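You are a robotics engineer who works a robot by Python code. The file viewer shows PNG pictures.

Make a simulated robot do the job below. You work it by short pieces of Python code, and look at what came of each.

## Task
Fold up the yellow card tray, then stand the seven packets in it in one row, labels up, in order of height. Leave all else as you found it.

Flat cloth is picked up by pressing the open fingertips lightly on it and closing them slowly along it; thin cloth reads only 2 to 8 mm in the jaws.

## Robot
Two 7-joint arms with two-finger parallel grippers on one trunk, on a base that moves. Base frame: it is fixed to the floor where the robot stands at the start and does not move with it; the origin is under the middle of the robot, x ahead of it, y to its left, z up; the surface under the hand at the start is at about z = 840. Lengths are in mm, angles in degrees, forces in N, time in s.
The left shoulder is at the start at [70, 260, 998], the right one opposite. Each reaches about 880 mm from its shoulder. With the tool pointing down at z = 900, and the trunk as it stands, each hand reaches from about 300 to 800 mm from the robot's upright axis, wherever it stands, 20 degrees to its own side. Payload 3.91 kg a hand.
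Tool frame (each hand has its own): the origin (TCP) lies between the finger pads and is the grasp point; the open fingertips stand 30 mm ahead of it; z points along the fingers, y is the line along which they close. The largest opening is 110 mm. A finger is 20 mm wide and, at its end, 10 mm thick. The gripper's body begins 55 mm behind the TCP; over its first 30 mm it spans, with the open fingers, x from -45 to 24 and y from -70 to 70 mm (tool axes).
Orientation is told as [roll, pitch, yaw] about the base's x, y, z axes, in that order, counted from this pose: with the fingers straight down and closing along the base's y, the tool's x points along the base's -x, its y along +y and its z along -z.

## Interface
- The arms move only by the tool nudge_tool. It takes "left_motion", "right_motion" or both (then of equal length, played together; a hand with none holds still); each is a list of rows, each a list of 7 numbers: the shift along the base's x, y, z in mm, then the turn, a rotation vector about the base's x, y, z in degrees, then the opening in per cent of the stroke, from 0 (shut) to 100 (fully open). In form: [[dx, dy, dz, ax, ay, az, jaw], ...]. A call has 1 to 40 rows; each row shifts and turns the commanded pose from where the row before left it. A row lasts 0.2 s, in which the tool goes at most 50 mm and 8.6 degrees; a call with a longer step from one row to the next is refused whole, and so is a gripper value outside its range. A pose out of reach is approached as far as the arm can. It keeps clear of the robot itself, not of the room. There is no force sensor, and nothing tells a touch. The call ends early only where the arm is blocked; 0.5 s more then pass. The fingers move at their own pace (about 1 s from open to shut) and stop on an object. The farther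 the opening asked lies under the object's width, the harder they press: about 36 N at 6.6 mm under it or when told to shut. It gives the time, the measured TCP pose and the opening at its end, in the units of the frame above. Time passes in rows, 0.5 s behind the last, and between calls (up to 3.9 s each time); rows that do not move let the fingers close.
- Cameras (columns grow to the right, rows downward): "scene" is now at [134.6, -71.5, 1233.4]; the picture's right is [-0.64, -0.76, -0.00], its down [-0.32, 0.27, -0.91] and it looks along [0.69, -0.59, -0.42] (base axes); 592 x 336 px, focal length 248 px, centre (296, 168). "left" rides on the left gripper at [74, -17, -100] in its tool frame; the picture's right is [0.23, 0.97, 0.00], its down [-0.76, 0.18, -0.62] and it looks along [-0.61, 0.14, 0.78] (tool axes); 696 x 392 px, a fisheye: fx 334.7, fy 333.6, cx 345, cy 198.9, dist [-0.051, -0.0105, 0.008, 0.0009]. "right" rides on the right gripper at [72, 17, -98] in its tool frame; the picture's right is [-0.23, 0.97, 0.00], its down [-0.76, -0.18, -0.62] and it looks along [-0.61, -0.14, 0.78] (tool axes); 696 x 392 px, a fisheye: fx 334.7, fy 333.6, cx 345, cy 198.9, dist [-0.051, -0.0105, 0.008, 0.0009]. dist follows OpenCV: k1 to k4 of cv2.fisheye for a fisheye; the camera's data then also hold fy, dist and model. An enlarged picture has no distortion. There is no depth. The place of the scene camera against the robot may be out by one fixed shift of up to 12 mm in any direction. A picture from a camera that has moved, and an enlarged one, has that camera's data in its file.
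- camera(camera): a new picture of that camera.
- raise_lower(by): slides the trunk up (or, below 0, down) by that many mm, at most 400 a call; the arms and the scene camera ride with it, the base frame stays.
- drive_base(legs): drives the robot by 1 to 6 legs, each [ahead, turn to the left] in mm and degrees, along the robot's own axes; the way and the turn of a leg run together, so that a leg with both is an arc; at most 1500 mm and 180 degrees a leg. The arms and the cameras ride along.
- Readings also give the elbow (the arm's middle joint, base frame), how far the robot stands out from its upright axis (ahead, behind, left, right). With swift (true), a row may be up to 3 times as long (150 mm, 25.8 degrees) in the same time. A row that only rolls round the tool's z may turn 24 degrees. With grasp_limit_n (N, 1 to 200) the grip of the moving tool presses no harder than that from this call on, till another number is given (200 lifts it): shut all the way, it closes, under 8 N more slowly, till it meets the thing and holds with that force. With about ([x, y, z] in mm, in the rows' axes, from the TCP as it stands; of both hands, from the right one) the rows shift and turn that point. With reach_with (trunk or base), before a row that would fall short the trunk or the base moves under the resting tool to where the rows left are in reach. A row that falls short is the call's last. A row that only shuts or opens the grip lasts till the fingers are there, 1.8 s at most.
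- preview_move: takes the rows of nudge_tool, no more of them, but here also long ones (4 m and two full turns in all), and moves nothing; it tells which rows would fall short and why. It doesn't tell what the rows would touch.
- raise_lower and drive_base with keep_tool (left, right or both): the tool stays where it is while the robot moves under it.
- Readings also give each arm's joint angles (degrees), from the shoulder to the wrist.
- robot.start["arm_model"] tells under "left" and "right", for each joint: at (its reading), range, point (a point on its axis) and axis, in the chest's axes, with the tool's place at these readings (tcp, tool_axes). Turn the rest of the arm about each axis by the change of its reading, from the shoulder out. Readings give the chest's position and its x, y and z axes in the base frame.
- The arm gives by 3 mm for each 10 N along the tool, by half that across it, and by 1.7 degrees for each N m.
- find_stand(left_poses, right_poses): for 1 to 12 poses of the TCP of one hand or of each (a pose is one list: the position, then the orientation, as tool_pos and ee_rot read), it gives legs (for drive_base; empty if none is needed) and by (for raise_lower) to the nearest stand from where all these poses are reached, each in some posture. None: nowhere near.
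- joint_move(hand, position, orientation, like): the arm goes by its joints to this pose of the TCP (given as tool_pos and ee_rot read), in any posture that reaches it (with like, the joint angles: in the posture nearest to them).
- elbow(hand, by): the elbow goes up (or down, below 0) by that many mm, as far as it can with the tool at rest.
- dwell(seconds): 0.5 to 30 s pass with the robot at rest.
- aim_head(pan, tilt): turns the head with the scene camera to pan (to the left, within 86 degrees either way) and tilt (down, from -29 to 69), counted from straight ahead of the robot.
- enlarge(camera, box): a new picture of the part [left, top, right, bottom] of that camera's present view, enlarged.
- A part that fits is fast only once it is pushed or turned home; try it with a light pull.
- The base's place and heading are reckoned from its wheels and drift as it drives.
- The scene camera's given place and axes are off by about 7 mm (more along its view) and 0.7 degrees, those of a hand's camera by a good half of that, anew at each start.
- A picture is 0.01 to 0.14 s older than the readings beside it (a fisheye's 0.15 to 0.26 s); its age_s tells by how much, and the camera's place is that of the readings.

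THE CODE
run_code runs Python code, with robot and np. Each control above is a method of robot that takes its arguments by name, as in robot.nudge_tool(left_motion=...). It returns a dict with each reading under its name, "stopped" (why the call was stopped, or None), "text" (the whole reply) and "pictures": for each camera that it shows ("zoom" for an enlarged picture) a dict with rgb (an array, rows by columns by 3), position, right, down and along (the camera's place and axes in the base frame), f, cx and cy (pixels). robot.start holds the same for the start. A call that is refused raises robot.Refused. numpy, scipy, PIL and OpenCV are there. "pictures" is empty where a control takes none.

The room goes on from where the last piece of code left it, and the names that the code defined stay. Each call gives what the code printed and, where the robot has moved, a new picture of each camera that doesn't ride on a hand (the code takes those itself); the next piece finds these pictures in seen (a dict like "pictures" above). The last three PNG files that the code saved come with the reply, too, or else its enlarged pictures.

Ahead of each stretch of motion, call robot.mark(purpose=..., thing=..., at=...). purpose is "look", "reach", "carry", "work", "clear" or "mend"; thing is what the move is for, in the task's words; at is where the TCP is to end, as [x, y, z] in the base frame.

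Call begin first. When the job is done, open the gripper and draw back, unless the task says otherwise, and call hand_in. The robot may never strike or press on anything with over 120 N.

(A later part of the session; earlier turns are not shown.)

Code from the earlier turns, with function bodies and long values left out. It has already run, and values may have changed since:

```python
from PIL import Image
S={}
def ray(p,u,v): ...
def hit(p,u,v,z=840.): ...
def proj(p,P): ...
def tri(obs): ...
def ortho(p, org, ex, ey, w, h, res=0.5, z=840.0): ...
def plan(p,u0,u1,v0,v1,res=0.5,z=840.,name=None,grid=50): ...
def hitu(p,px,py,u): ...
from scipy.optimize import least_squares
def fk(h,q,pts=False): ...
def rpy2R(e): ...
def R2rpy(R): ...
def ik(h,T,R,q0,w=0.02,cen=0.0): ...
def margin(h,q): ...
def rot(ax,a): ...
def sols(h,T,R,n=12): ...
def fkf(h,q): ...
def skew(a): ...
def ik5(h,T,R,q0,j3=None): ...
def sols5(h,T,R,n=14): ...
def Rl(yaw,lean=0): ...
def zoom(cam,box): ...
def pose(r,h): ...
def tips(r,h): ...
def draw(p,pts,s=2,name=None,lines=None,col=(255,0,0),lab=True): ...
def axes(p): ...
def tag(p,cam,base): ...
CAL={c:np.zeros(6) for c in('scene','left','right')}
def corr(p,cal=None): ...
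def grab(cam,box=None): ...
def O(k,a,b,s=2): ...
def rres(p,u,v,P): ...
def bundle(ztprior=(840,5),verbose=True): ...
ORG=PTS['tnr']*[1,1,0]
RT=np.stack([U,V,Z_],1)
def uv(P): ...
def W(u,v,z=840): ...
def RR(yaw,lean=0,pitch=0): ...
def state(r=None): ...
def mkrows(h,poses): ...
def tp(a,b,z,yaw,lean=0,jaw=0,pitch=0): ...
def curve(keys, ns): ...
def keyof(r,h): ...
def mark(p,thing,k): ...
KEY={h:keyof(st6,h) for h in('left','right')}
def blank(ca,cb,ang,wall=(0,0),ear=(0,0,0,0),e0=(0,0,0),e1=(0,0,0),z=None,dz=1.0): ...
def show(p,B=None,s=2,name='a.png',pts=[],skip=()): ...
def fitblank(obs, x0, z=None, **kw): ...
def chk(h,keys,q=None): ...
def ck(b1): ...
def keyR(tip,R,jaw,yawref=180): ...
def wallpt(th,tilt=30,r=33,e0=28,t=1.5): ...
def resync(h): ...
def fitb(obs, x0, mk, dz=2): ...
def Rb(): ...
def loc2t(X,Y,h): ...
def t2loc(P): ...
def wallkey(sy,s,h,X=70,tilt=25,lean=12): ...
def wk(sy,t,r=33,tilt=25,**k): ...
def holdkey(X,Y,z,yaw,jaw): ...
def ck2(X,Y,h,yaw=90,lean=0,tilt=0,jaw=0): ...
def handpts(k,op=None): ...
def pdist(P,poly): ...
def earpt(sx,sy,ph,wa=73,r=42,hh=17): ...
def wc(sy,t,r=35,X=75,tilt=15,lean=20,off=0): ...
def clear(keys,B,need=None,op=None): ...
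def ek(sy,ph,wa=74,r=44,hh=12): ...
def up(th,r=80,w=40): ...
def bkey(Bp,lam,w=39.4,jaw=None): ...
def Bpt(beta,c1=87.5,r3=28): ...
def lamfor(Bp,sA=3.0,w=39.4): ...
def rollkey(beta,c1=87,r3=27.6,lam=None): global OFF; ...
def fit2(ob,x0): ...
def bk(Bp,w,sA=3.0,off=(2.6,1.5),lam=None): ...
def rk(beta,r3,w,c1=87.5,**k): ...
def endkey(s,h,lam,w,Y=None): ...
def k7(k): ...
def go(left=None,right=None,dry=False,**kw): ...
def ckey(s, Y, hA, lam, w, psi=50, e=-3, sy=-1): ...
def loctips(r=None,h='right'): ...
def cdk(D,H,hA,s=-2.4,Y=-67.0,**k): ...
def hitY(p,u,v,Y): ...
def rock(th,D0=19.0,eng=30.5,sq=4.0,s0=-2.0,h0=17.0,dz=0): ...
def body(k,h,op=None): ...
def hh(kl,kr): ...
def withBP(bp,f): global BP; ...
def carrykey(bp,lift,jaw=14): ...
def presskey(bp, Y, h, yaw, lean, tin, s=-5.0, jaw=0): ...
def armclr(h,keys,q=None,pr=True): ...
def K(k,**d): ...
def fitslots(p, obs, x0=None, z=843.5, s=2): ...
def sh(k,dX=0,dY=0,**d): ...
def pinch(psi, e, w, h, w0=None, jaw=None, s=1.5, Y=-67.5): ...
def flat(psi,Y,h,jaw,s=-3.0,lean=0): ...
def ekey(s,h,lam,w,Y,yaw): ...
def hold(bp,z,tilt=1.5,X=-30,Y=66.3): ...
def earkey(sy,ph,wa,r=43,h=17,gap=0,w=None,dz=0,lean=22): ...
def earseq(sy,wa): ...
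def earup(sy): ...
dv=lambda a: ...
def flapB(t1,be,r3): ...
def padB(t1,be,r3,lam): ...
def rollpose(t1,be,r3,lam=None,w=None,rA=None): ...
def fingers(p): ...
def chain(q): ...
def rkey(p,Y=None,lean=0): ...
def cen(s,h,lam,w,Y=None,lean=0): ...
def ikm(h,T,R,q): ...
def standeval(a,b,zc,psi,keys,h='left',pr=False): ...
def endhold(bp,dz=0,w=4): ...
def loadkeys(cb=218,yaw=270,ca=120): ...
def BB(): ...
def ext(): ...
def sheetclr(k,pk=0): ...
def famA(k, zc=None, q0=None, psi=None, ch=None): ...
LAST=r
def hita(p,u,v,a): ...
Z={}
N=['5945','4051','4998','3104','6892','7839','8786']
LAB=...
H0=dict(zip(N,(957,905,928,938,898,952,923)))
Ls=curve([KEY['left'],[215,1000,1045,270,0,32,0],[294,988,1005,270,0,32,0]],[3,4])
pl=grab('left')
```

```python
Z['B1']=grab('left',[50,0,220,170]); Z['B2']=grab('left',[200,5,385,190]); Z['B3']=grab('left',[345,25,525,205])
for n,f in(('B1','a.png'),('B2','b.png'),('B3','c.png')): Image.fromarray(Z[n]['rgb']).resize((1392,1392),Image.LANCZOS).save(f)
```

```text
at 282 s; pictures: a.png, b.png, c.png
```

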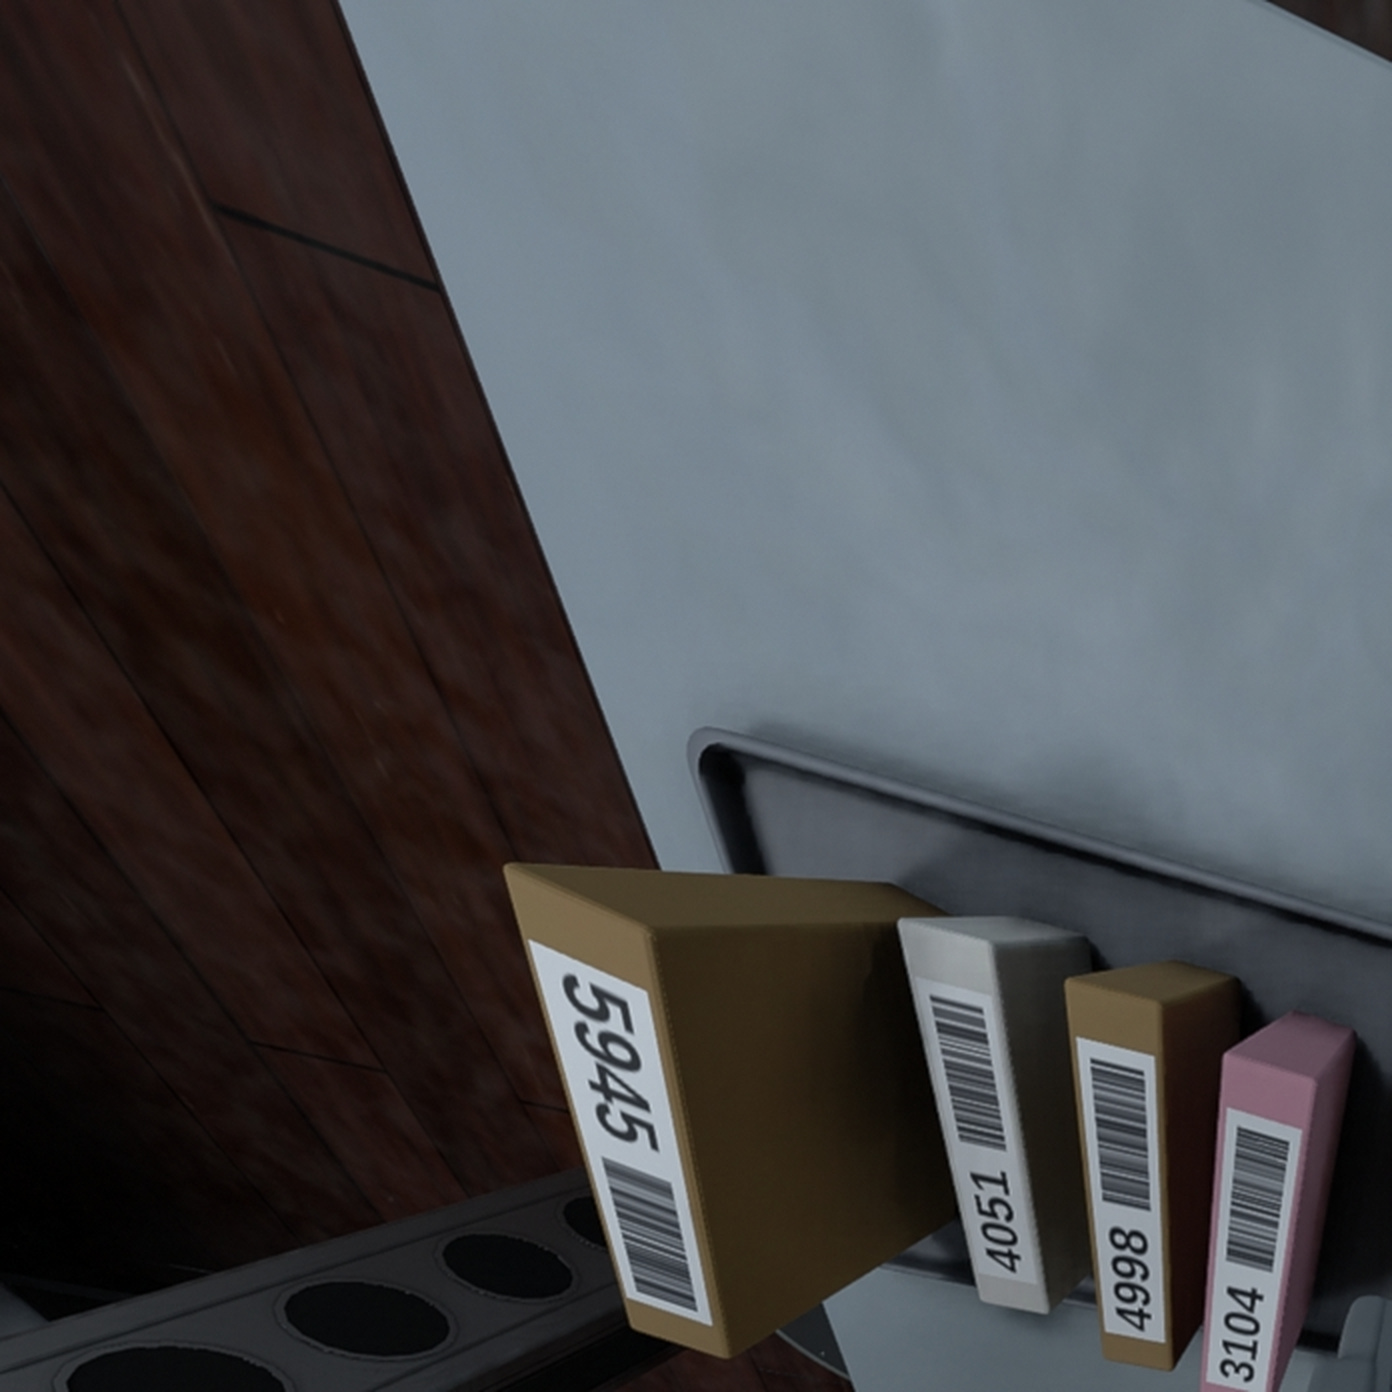

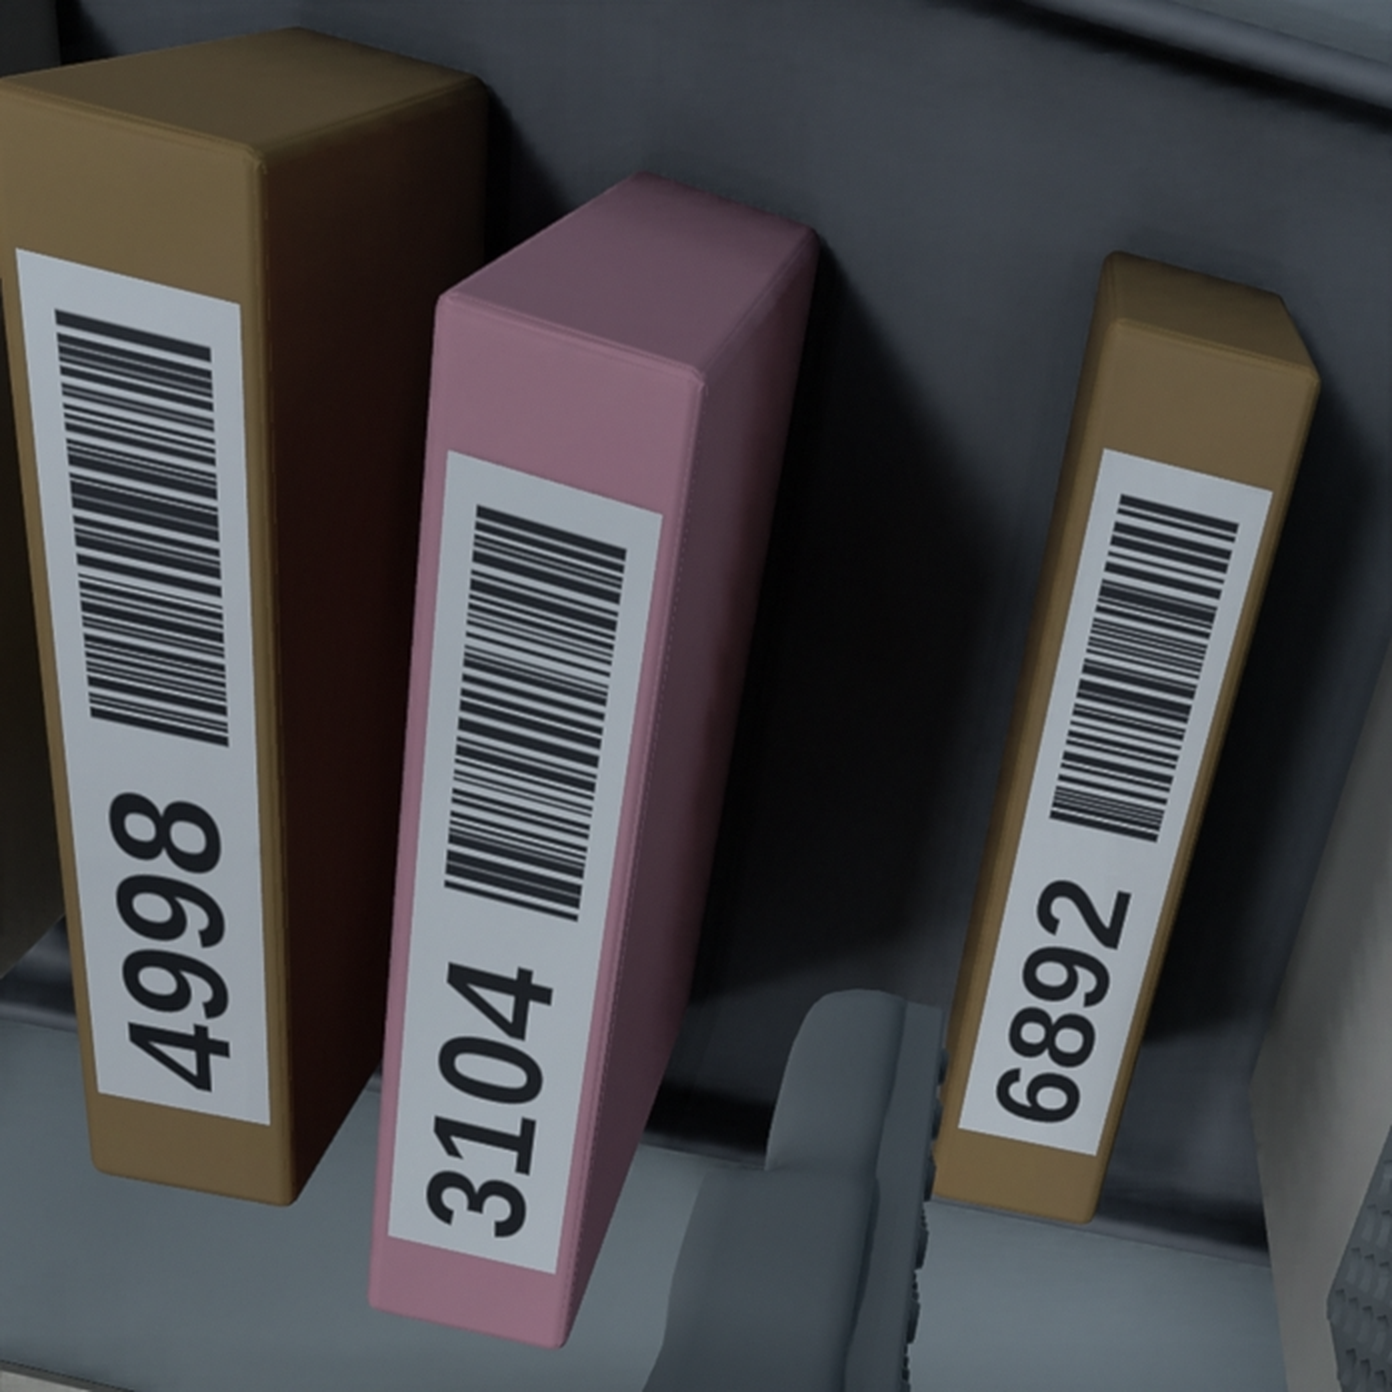

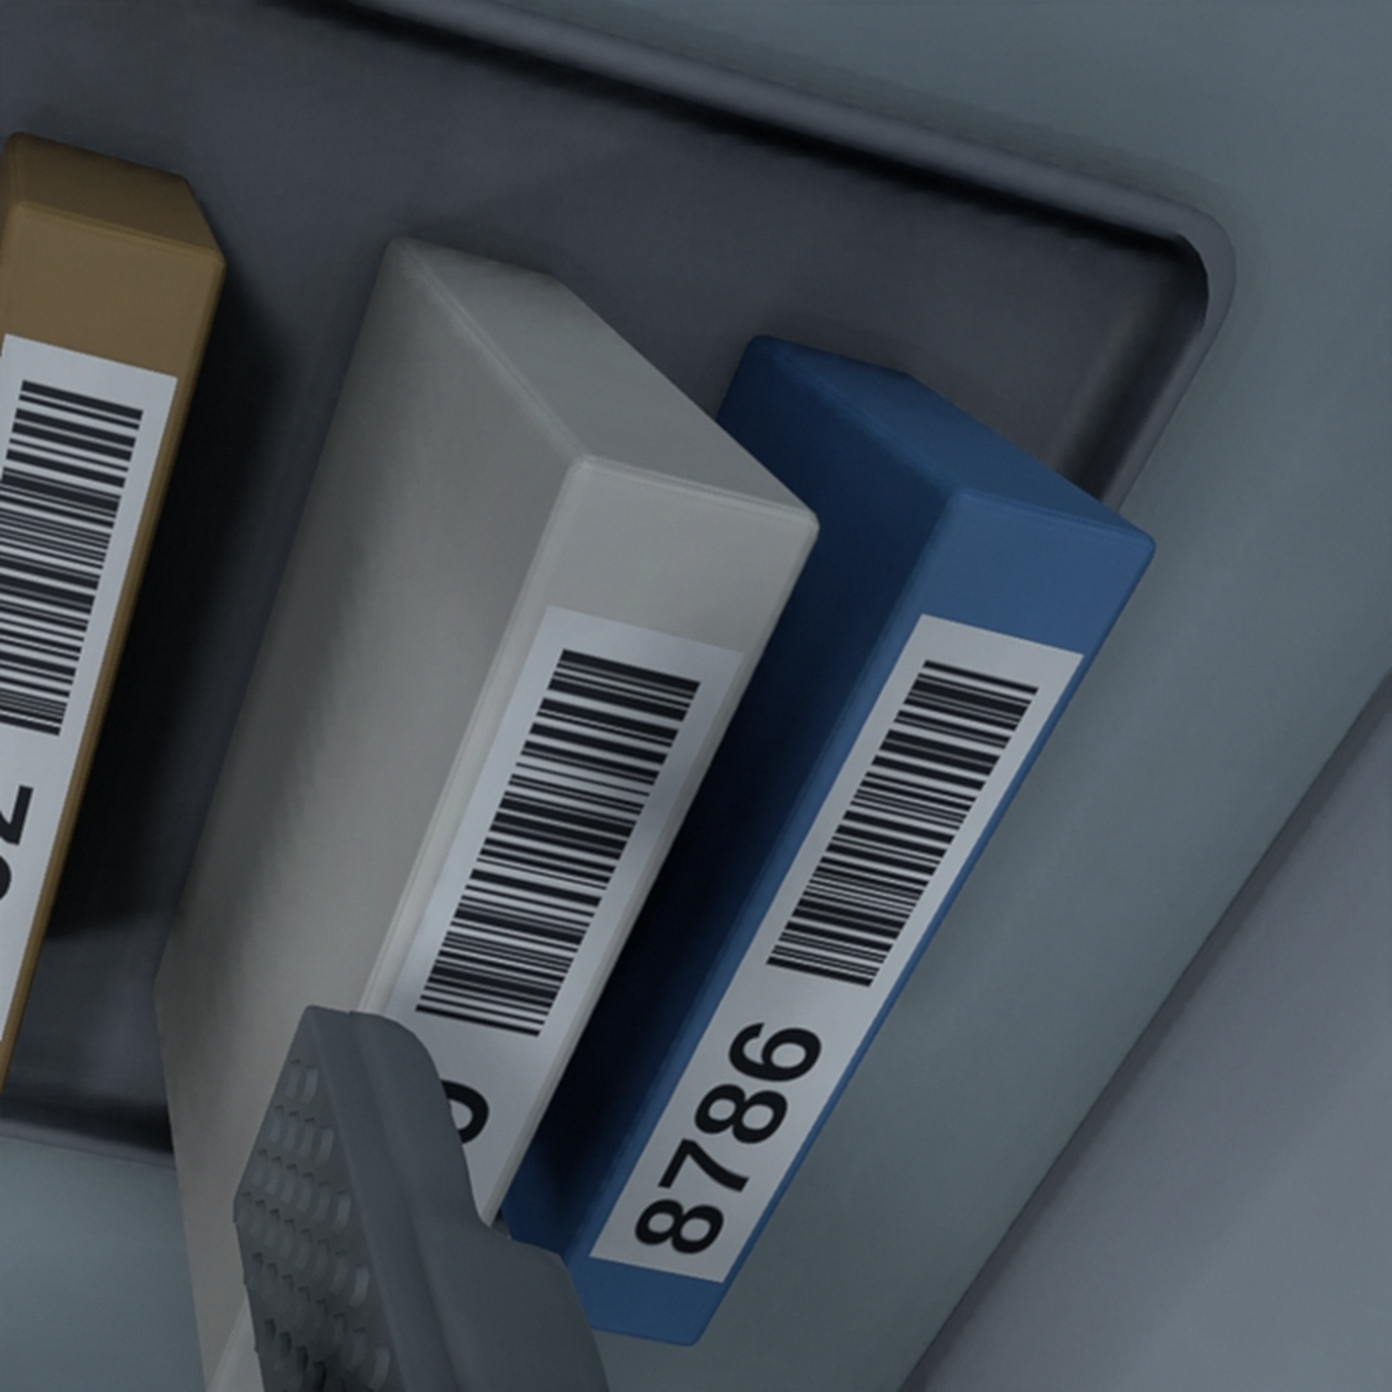

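```python
LAB+=[('B1','5945',[(527,938),(648,992),(634,1297),(713,1327)]),('B1','4051',[(917,978),(992,994),(979,1273),(1037,1285)]),('B1','4998',[(1078,1038),(1154,1055),(1107,1332),(1165,1343)]),
('B2','4998',[(16,248),(239,305),(99,1092),(270,1126)]),('B2','3104',[(448,450),(662,517),(388,1234),(555,1274)]),('B2','6892',[(1104,449),(1273,492),(958,1128),(1096,1156)]),
('B3','7839',[(550,604),(743,654),None,None]),('B3','8786',[(921,614),(1083,655),(589,1256),(723,1283)])]
# box corners: (picture, packet, corner index, top?, u, v)
COR=[('A1','5945',0,1,518,329),('A1','5945',1,1,757,459),('A1','5945',2,1,134,1283),('A1','5945',0,0,590,126),('A1','5945',1,0,756,217),
('A1','4051',0,1,906,305),('A1','4051',1,1,1112,361),('A1','4051',2,1,688,1186),('A1','4051',3,1,855,1220),('A1','4051',0,0,884,204),('A1','4051',1,0,1048,246),
('A2','4998',0,0,245,289),('A2','4998',1,0,385,324),('A2','4998',1,1,537,484),('A2','4998',2,0,28,938),('A2','3104',1,1,852,644),('A2','6892',0,0,847,449),('A2','6892',1,1,1136,589),('A2','6892',2,1,614,1202),('A2','6892',3,1,742,1227),
('A3','7839',1,1,950,698),('A3','7839',2,1,395,1198),('A3','7839',3,1,505,1222),('A3','7839',0,0,485,459),('A3','8786',1,1,1059,683),('A3','8786',3,1,635,1161),('A3','8786',0,0,697,516),
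('B2','3104',0,1,438,293),('B2','3104',2,1,367,1308),('B2','3104',3,1,566,1351),('B2','3104',0,0,638,168),('B2','3104',1,0,822,227),('B2','4998',0,0,297,25),('B2','4998',1,0,485,75),('B2','4998',2,1,93,1172),('B2','4998',3,1,295,1208),
('B2','6892',0,0,1106,249),('B2','6892',1,0,1281,294),('B2','6892',1,1,1323,374),('B2','6892',3,1,1092,1226),
('B3','7839',0,0,394,234),('B3','7839',1,0,556,276),('B3','7839',1,1,822,519),('B3','8786',0,0,757,333),('B3','8786',1,0,908,372),('B3','8786',1,1,1159,539),('B3','8786',3,1,696,1349)]
FING=[('A1',-1,577,1000),('A1',1,1125,1120),('A2',1,133,1000),('B2',-1,942,1008),('B3',1,308,1005)]
def rect(x,w,l,z):
    t=np.radians(x[2]); ea=np.array([np.cos(t),np.sin(t)]); eb=np.array([-np.sin(t),np.cos(t)])
    return np.array([W(*(x[:2]+sa*w/2*ea+sb*l/2*eb),z) for sa,sb in((-1,1),(1,1),(-1,-1),(1,-1))])
def camtool(p):
    # tool pose from the nominal camera of the picture's base view
    Mt=np.array([[0.23,0.97,0],[-0.76,0.18,-0.62],[-0.61,0.14,0.78]]).T
    return p['tool']
for n in Z:
    if n[0]=='B': Z[n]['tool']=pose(LAST,'left')
Tb,Rb_=pose(LAST,'left'); Mrel=Rb_.T@Z['B1']['M']; prel=Rb_.T@(np.array(Z['B1']['position'])-Tb); print(prel)
for n in('A1','A2','A3'):
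    R=Z[n]['M']@Mrel.T; Z[n]['tool']=(np.array(Z[n]['position'])-R@prel,R)
def unpack(x): return {n:x[4*i:4*i+4] for i,n in enumerate(N)},x[28:34],x[34:40]
CAL0={k:v.copy() for k,v in CAL.items()}
def resid(x,pr=False):
    P,(lw,ll,t,L,zf,g),c=unpack(x); cal={'left':c}; Q={n:corr(Z[n],cal) for n in Z if n!='AS'}; out=[]
    def e(zn,X,u,v): return (proj(Q[zn],X)[0]-np.array([u,v])/2)/Q[zn]['f']*np.linalg.norm(X-Q[zn]['position'])
    for zn,n,pts in LAB:
        Rr=rect(P[n],lw,ll,P[n][3]+0.1); out+=[e(zn,Rr[i],*p)/0.25 for i,p in enumerate(pts) if p]
    for zn,n,i,top,u,v in COR: out.append(e(zn,rect(P[n],t,L,P[n][3] if top else zf)[i],u,v)/0.6)
    for zn,sg,u,v in FING:
        T,R=Z[zn]['tool']; out.append(e(zn,T+R@np.array([10,sg*(17.5+g),30]),u,v)/0.5)
    return np.concatenate(out+[(c-CAL0['left'])/np.array([3,3,3,.4,.4,.4]),[g/1.0,(zf-843.3)/1.5]])
x0=np.concatenate([[a,968,0,H0[n]] for a,n in zip((86,140,192,232,294,345,393),N)]+[[20,90,23.5,115,843,0.5],CAL0['left']]); x0[2]=-14
s=least_squares(resid,x0,loss='soft_l1'); PK,par,c=unpack(s.x)
print('rms',np.sqrt(np.mean(s.fun**2)).round(2),'max',np.abs(s.fun).max().round(1)); print('label,box,floor,g',par.round(2),'cal',c.round(2))
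for n in sorted(N,key=lambda n:PK[n][3]): print(n,PK[n].round(1),'height',(PK[n][3]-par[4]).round(1))
```

```text
[  71.5  -16.9 -100.4]
rms 1.16 max 10.9
label,box,floor,g [ 19.8  89.7  23.5 114.7 842.8   0.4] cal [-4.6 -2.6 -6.1 -0.2  0.4 -0. ]
6892 [292.6 972.    0.1 896.5] height 53.7
4051 [137.5 972.   -0.  907.3] height 64.5
8786 [396.3 972.    0.2 918.2] height 75.5
4998 [189.1 972.2   0.1 929.6] height 86.8
3104 [228.4 966.5  -3.1 940.5] height 97.7
7839 [344.1 972.   -0.3 950.9] height 108.1
5945 [ 84.5 971.2 -13.6 962.2] height 119.4
at 282 s; pictures: none, as the robot has not moved
```

```python
res=np.abs(s.fun); print(np.argsort(-res)[:5],res[np.argsort(-res)[:5]].round(1))
CAL['left']=c.copy(); PT_,PL_,ZF=23.5,114.7,842.8
HH={n:PK[n][3]-ZF for n in N}; ORDER=sorted(N,key=lambda n:HH[n]); LEFT=list(N)
def boxfaces(x,zf,zt):
    b=rect(np.array(x[:3]),PT_,PL_,zf)[[0,1,3,2]]; t=rect(np.array(x[:3]),PT_,PL_,zt)[[0,1,3,2]]
    return [t]+[np.array([b[i],b[(i+1)%4],t[(i+1)%4],t[i]]) for i in range(4)]
def boxdist(P,x,zf,zt):
    Q=(P-ORG)@RT; t=np.radians(x[2]); d=Q[:,:2]-x[:2]
    u=np.abs(d@[np.cos(t),np.sin(t)])-PT_/2; v=np.abs(d@[-np.sin(t),np.cos(t)])-PL_/2; w=np.maximum(Q[:,2]-zt,zf-Q[:,2])
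    return np.linalg.norm(np.maximum(np.stack([u,v,w],1),0),axis=1).min()
def heldpts(k,below):
    T,R,_=tp(*k); return T+np.array([(x,y,30+z) for x in np.linspace(-57,57,9) for y in(-11.7,11.7) for z in np.linspace(0,below,5)])@R.T
def pkclr(keys,names,below=0,op=None):
    out=[]
    for k in keys:
        P=handpts(k,op)
        if below: P=np.vstack([P,heldpts(k,below)])
        out.append(round(min([boxdist(P,PK[n],ZF,PK[n][3]) for n in names]+[999])))
    return out
n='6892'; g=np.array([PK[n][0]+2.3,PK[n][1]-0.8,PK[n][3]-15.5,270+PK[n][2],0,32,0])
Ls=curve([KEY['left'],K(g,z=950),K(g,dz=10),g],[3,3,1]); print(pkclr(Ls,[m for m in LEFT if m!=n]))
mark('reach','packet 6892',Ls[-1])
r=go(left=Ls); state()
z=grab('left',[270,40,440,210]); Image.fromarray(z['rgb']).save('a.png')
show(grab('left'),{i:f for i,f in enumerate(boxfaces(PK[n],ZF,PK[n][3])[:1]) for i in['t']},2,'b.png')
```

```text
[ 56  44  63  52 160] [10.9  3.5  3.3  3.1  2.5]
[38, 20, 10, 9, 5, 5, 5]
left: tip [293.3 973.6 880.5] yaw/pitch/lean [-90.2   0.   -0. ] err [-1.6  2.3 -0.5] rerr [ 0.   0.  -0.3] open 35.0 q [45, 81, -94, 55, -44, 20, 21] elbow [ 102.  928. 1318.]
right: tip [-161.   194.8 1167.9] yaw/pitch/lean [-164.1   -4.7    6.2] err [ 1.7 -1.9  1. ] rerr [-0.1 -0.1 -0.1] open 24.1 q [124, 19, -118, 133, -49, 10, -33] elbow [-316.   -1. 1579.]
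t 283.7 chest [-392.1  519.2 1385.6] stopped None
at 284 s; pictures: scene, a.png, b.png
```

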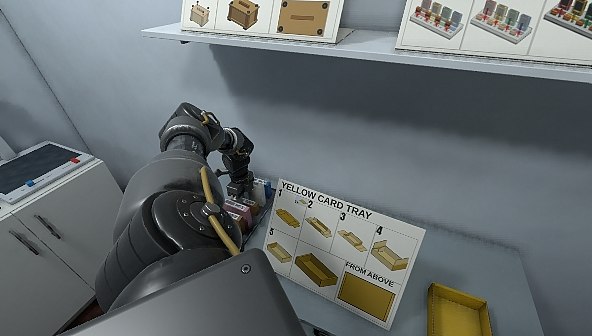

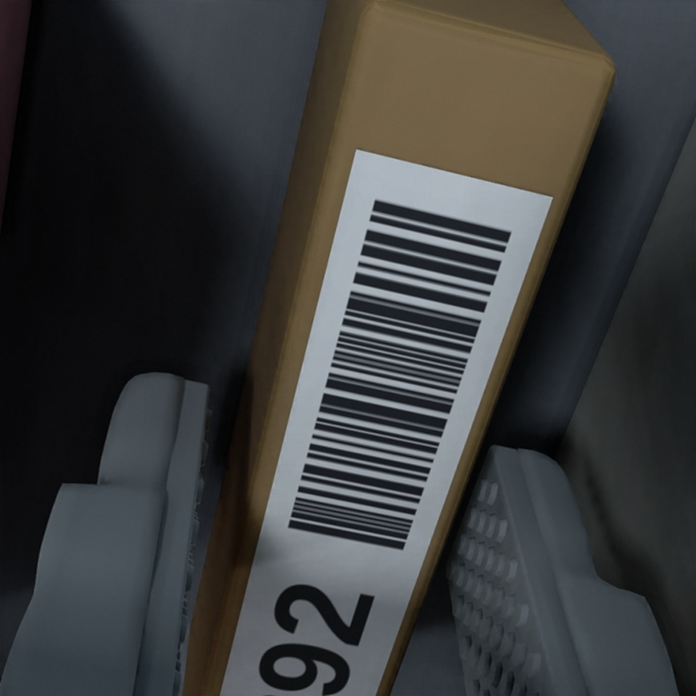

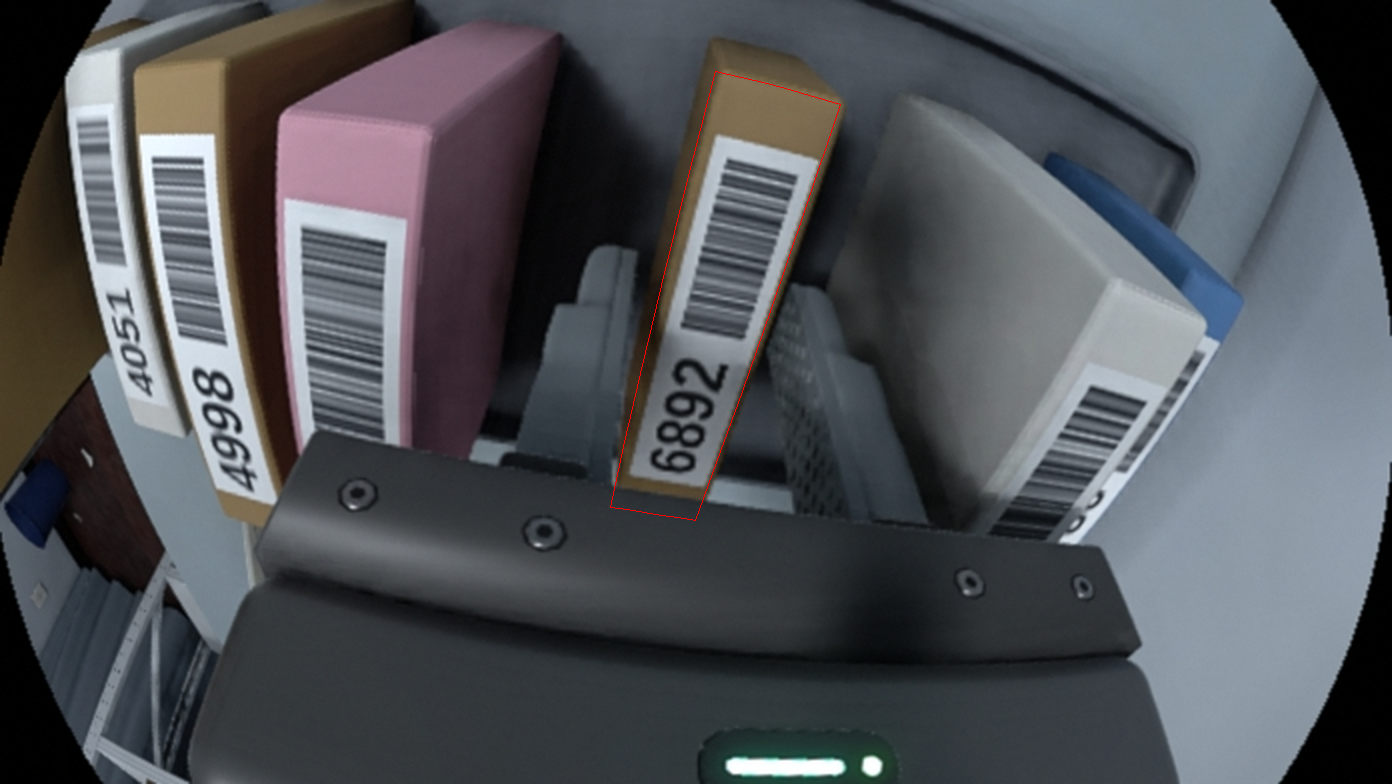

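```python
JG=19.5/1.1
def grip_and_lift(n):
    global INH
    k=K(KEY['left'],jaw=JG); mark('reach','packet '+n,k); go(left=[k,k]); kk=keyof(LAST,'left')
    INH=dict(below=kk[2]-ZF,db=PK[n][1]-kk[1],op=LAST['left_opening']); print(n,'gripped',kk.round(1),INH); LEFT.remove(n)
def carrypath(n,end):
    k=KEY['left'].copy(); bel=INH['below']
    near=[PK[m][3] for m in LEFT if PK[m][0]<k[0]]; zt=max(near+[870])+bel+16; zt=max(zt,1005)
    zn=max([PK[m][3] for m in LEFT if abs(PK[m][0]-k[0])<70]+[860])+bel+6
    way=[k,K(k,z=max(min(zn,zt-10),k[2]+35))]; ns=[max(2,int(np.ceil((way[1][2]-k[2])/32)))]
    if k[0]>200: way.append(np.array([0.45*k[0]+0.55*75,950,zt+3,270,-2,JG,4])); ns.append(int(np.ceil((k[0]-way[-1][0])/38))+1)
    way+=[np.array([68,850,max(zt+2,1015),270,-8,JG,12]),np.array([54,660,1010,270,-8,JG,14]),np.array([55,450,max(1005,end[2]),270,-4,JG,10]),end]; ns+=[5,5,5,7]
    return curve(way,ns)
n='6892'; grip_and_lift(n)
end=np.array([62,222,945,270,0,JG,0]); Ls=carrypath(n,end)
sc=[sheetclr(k,INH['below']) for k in Ls]; pc=pkclr(Ls,LEFT,INH['below'],23); print(sc); print(pc); assert min(sc)>=35 and min(pc)>=7
go(left=Ls,dry=True)
```

```text
6892 gripped [293.1 973.4 880.2 -90.1  -0.1  21.7   0. ] {'below': np.float64(37.40004569260145), 'db': np.float64(-1.3322403417108717), 'op': 23.9}
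[135, 141, 139, 141, 136, 129, 116, 104, 96, 84, 71, 65, 68, 71, 61, 60, 59, 59, 59, 59, 60, 61, 63, 64, 64, 63, 61, 56, 59, 75, 96]
[11, 16, 25, 26, 37, 32, 35, 38, 49, 36, 18, 15, 10, 16, 45, 81, 120, 161, 201, 241, 284, 327, 369, 408, 444, 479, 513, 545, 576, 606, 634]
left rows 31 max step 44.2 max turn 2.5
every row is in reach
at 285 s; pictures: scene
```

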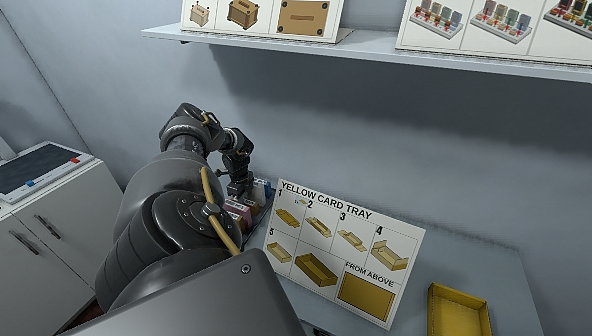

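```python
def carrypath(n,end):
    k=KEY['left'].copy(); bel=INH['below']
    near=[PK[m][3] for m in LEFT if PK[m][0]<k[0]]; zt=max(near+[870])+bel+26; zt=max(zt,1005)
    zn=max([PK[m][3] for m in LEFT if abs(PK[m][0]-k[0])<70]+[860])+bel+6
    way=[k,K(k,z=max(min(zn,zt-10),k[2]+35))]; ns=[max(2,int(np.ceil((way[1][2]-k[2])/32)))]
    if k[0]>200: way.append(np.array([0.45*k[0]+0.55*75,950,zt+3,270,-2,JG,4])); ns.append(int(np.ceil((k[0]-way[-1][0])/38))+1)
    way+=[np.array([68,850,max(zt+2,1015),270,-8,JG,12]),np.array([54,660,1010,270,-8,JG,14]),np.array([55,450,max(1005,end[2]),270,-4,JG,10]),end]; ns+=[5,5,5,7]
    return curve(way,ns)
def carry(n,end):
    Ls=carrypath(n,end); sc=[sheetclr(k,INH['below']) for k in Ls]; pc=pkclr(Ls,LEFT,INH['below'],23); print('sheet',min(sc),'packets',pc[:16]); assert min(sc)>=35 and min(pc)>=4
    mark('carry','packet '+n,Ls[-1]); go(left=Ls); state()
carry(n,end)
LAST=robot.aim_head(pan=30,tilt=52)
pl=grab('left'); show(pl,BB(),2,'a.png')
```

```text
sheet 56 packets [11, 16, 25, 26, 38, 37, 43, 48, 59, 41, 28, 24, 20, 23, 48, 82]
left: tip [ 62.4 223.1 946.4] yaw/pitch/lean [-90.1   0.   -0. ] err [0.4 1.1 1.4] rerr [ 0.  -0.  -0.1] open 23.9 q [82, 3, -107, 72, -71, -3, 108] elbow [ 110.  438. 1322.]
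right: tip [-160.8  195.3 1168. ] yaw/pitch/lean [-164.1   -4.7    6.2] err [ 1.9 -1.4  1.1] rerr [-0.1 -0.1 -0.1] open 24.1 q [124, 19, -118, 133, -49, 10, -33] elbow [-316.    2. 1581.]
t 292.0 chest [-392.   518.3 1387.1] stopped None
at 293 s; pictures: scene, a.png
```

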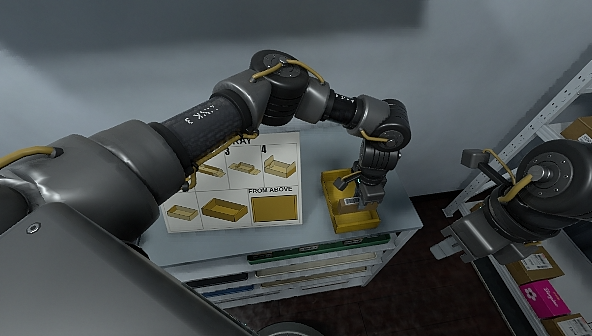

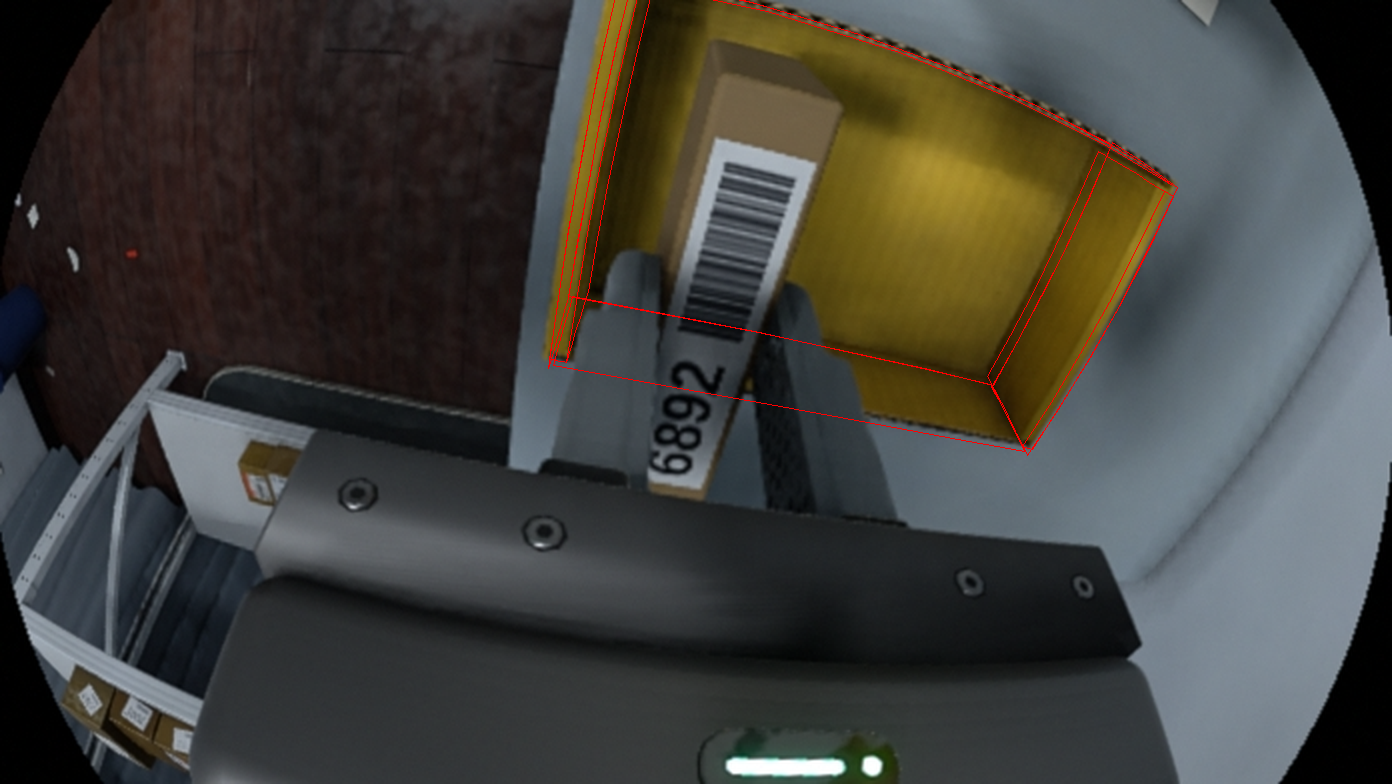

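```python
Z['T1']=grab('left',[470,55,610,240]); Z['T2']=grab('left',[250,120,330,200]); Z['T3']=grab('left',[270,0,370,20]); 
for n_,f in(('T1','a.png'),('T2','b.png'),('T3','c.png')): show(Z[n_],BB(),1.5,f)
```

```text
at 293 s; pictures: a.png, b.png, c.png
```

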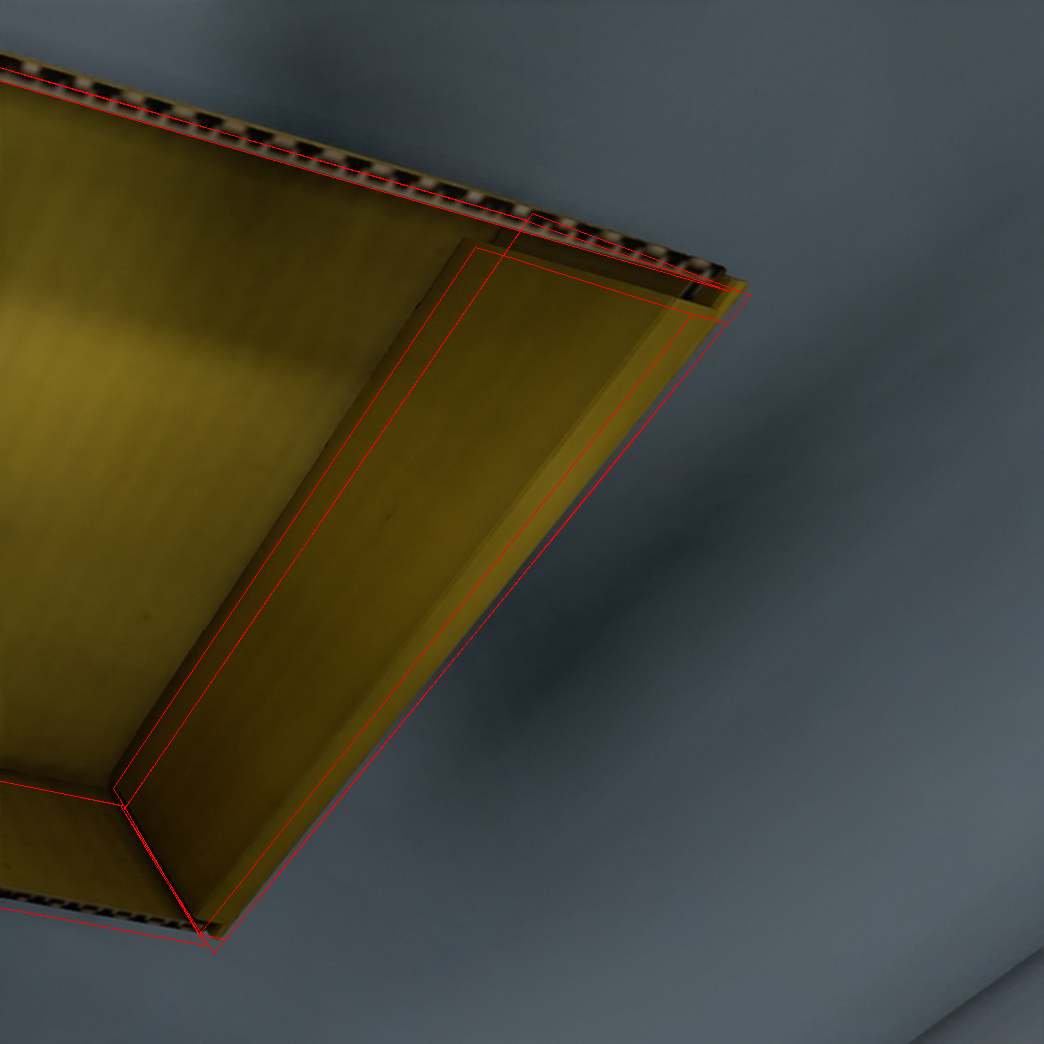

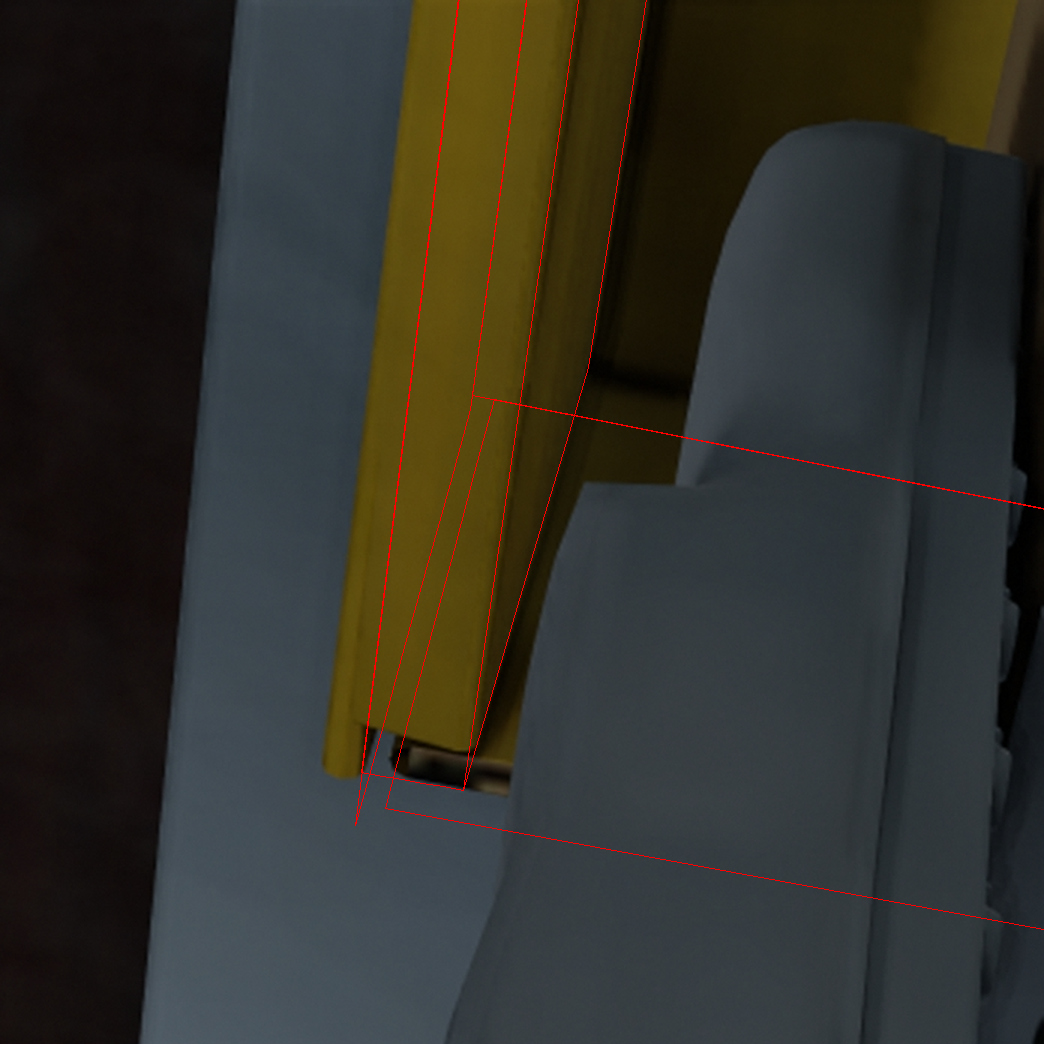

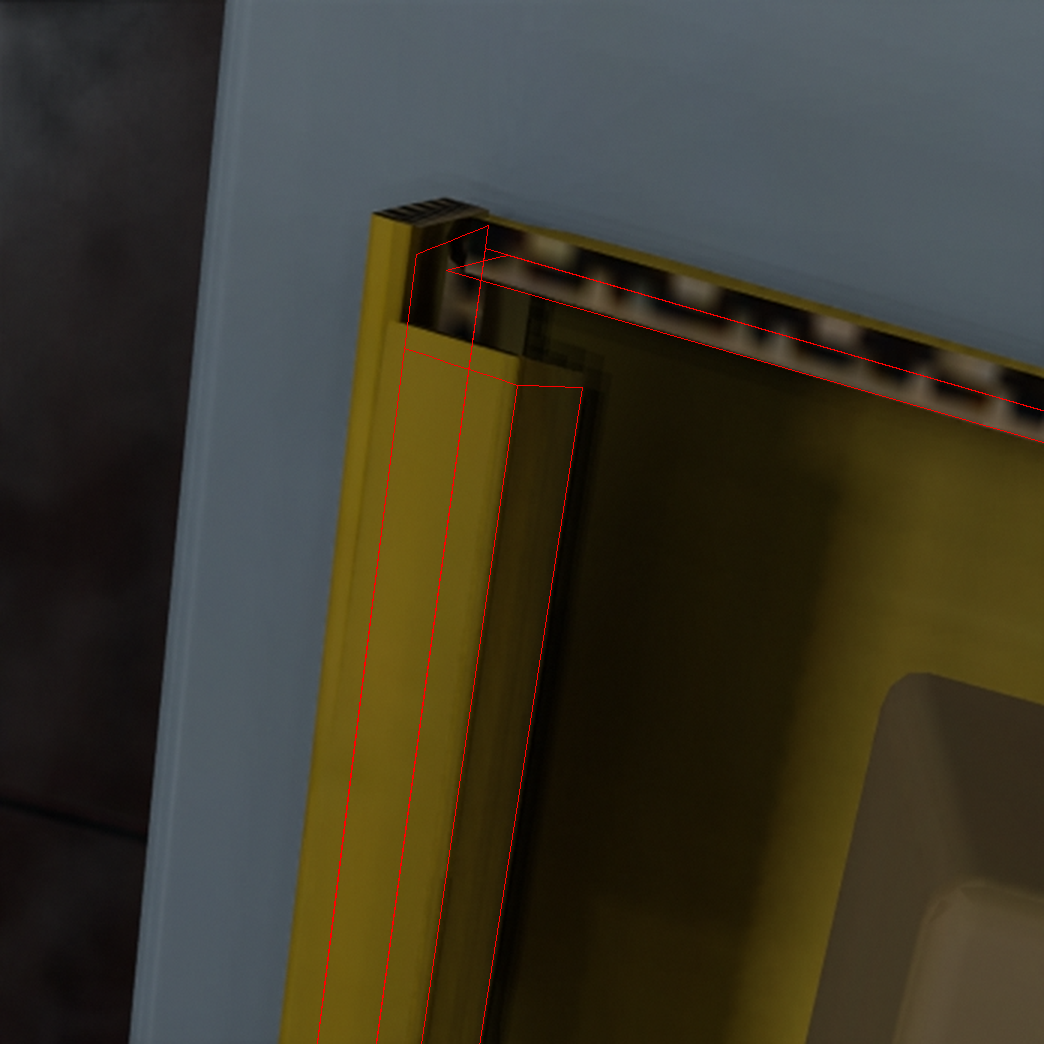

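```python
def H(zn,u,v,z,s=1.5): return uv(hit(corr(Z[zn]),u/s,v/s,z)).round(1)
print('far foot',H('T1',464,238,843.2),H('T1',109,778,843.2)); print('far top',H('T1',672,296,891.8),H('T1',198,922,891.8))
print('near foot',H('T3',590,375,843.2),H('T2',592,362,843.2)); print('near top',H('T3',519,357,891.8),H('T2',470,752,891.8))
print('left wall top inner',H('T3',700,345,889.3),H('T1',20,85,889.3),H('T1',700,282,889.3)); print('right wall top inner',H('T2',505,764,889.3),H('T1',10,890,889.3))
print('right floor line',H('T2',680,385,843.2),H('T1',5,768,843.2))
```

```text
far foot [214.2 283.3 843.2] [214.5 162.7 843.2]
far top [212.3 286.8 891.8] [214.8 161.9 891.8]
near foot [ 28.4 283.2 843.2] [ 28.2 160.5 843.2]
near top [ 26.4 286.4 891.8] [ 26.6 161.6 891.8]
left wall top inner [ 35.4 289.  889.3] [109.4 289.2 889.3] [217.  289.1 889.3]
right wall top inner [ 28.5 159.4 889.3] [175.  159.4 889.3]
right floor line [ 34.4 160.1 843.2] [189.4 159.9 843.2]
at 293 s; pictures: none, as the robot has not moved
```

```python
BP=[121.3,224.3,90.]; TB=224.3; ZY=843.2
def err(): return (keyof(LAST,'left')-KEY['left'])[:3]
e=err(); tgt=np.array([53.5,TB-INH['db'],ZY+INH['below']-0.6])-e
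k=K(KEY['left'],a=tgt[0],b=tgt[1],z=tgt[2])
Ls=curve([KEY['left'],K(k,da=2.5,z=915),K(k,dz=8),k],[2,2,2])
mark('carry','packet 6892',k); go(left=Ls); state(); print(err())
z=grab('left',[255,10,440,195]); Image.fromarray(z['rgb']).save('a.png')
z=grab('scene',[315,170,400,245]); show(z,None,2,'b.png')
```

```text
left: tip [ 53.7 224.2 880.5] yaw/pitch/lean [-90.1   0.   -0. ] err [ 0.5 -0.8  1.8] rerr [ 0.  -0.  -0.1] open 23.9 q [75, 0, -111, 65, -65, -5, 105] elbow [  92.  433. 1279.]
right: tip [-162.6  194.  1168.1] yaw/pitch/lean [-164.1   -4.7    6.3] err [ 0.2 -2.7  1.2] rerr [ 0.  -0.1 -0.1] open 24.1 q [124, 19, -118, 133, -49, 10, -33] elbow [-315.    2. 1576.]
t 295.2 chest [-392.2  519.  1385.8] stopped None
[ 0.5 -0.8  1.8]
at 295 s; pictures: scene, a.png, b.png
```

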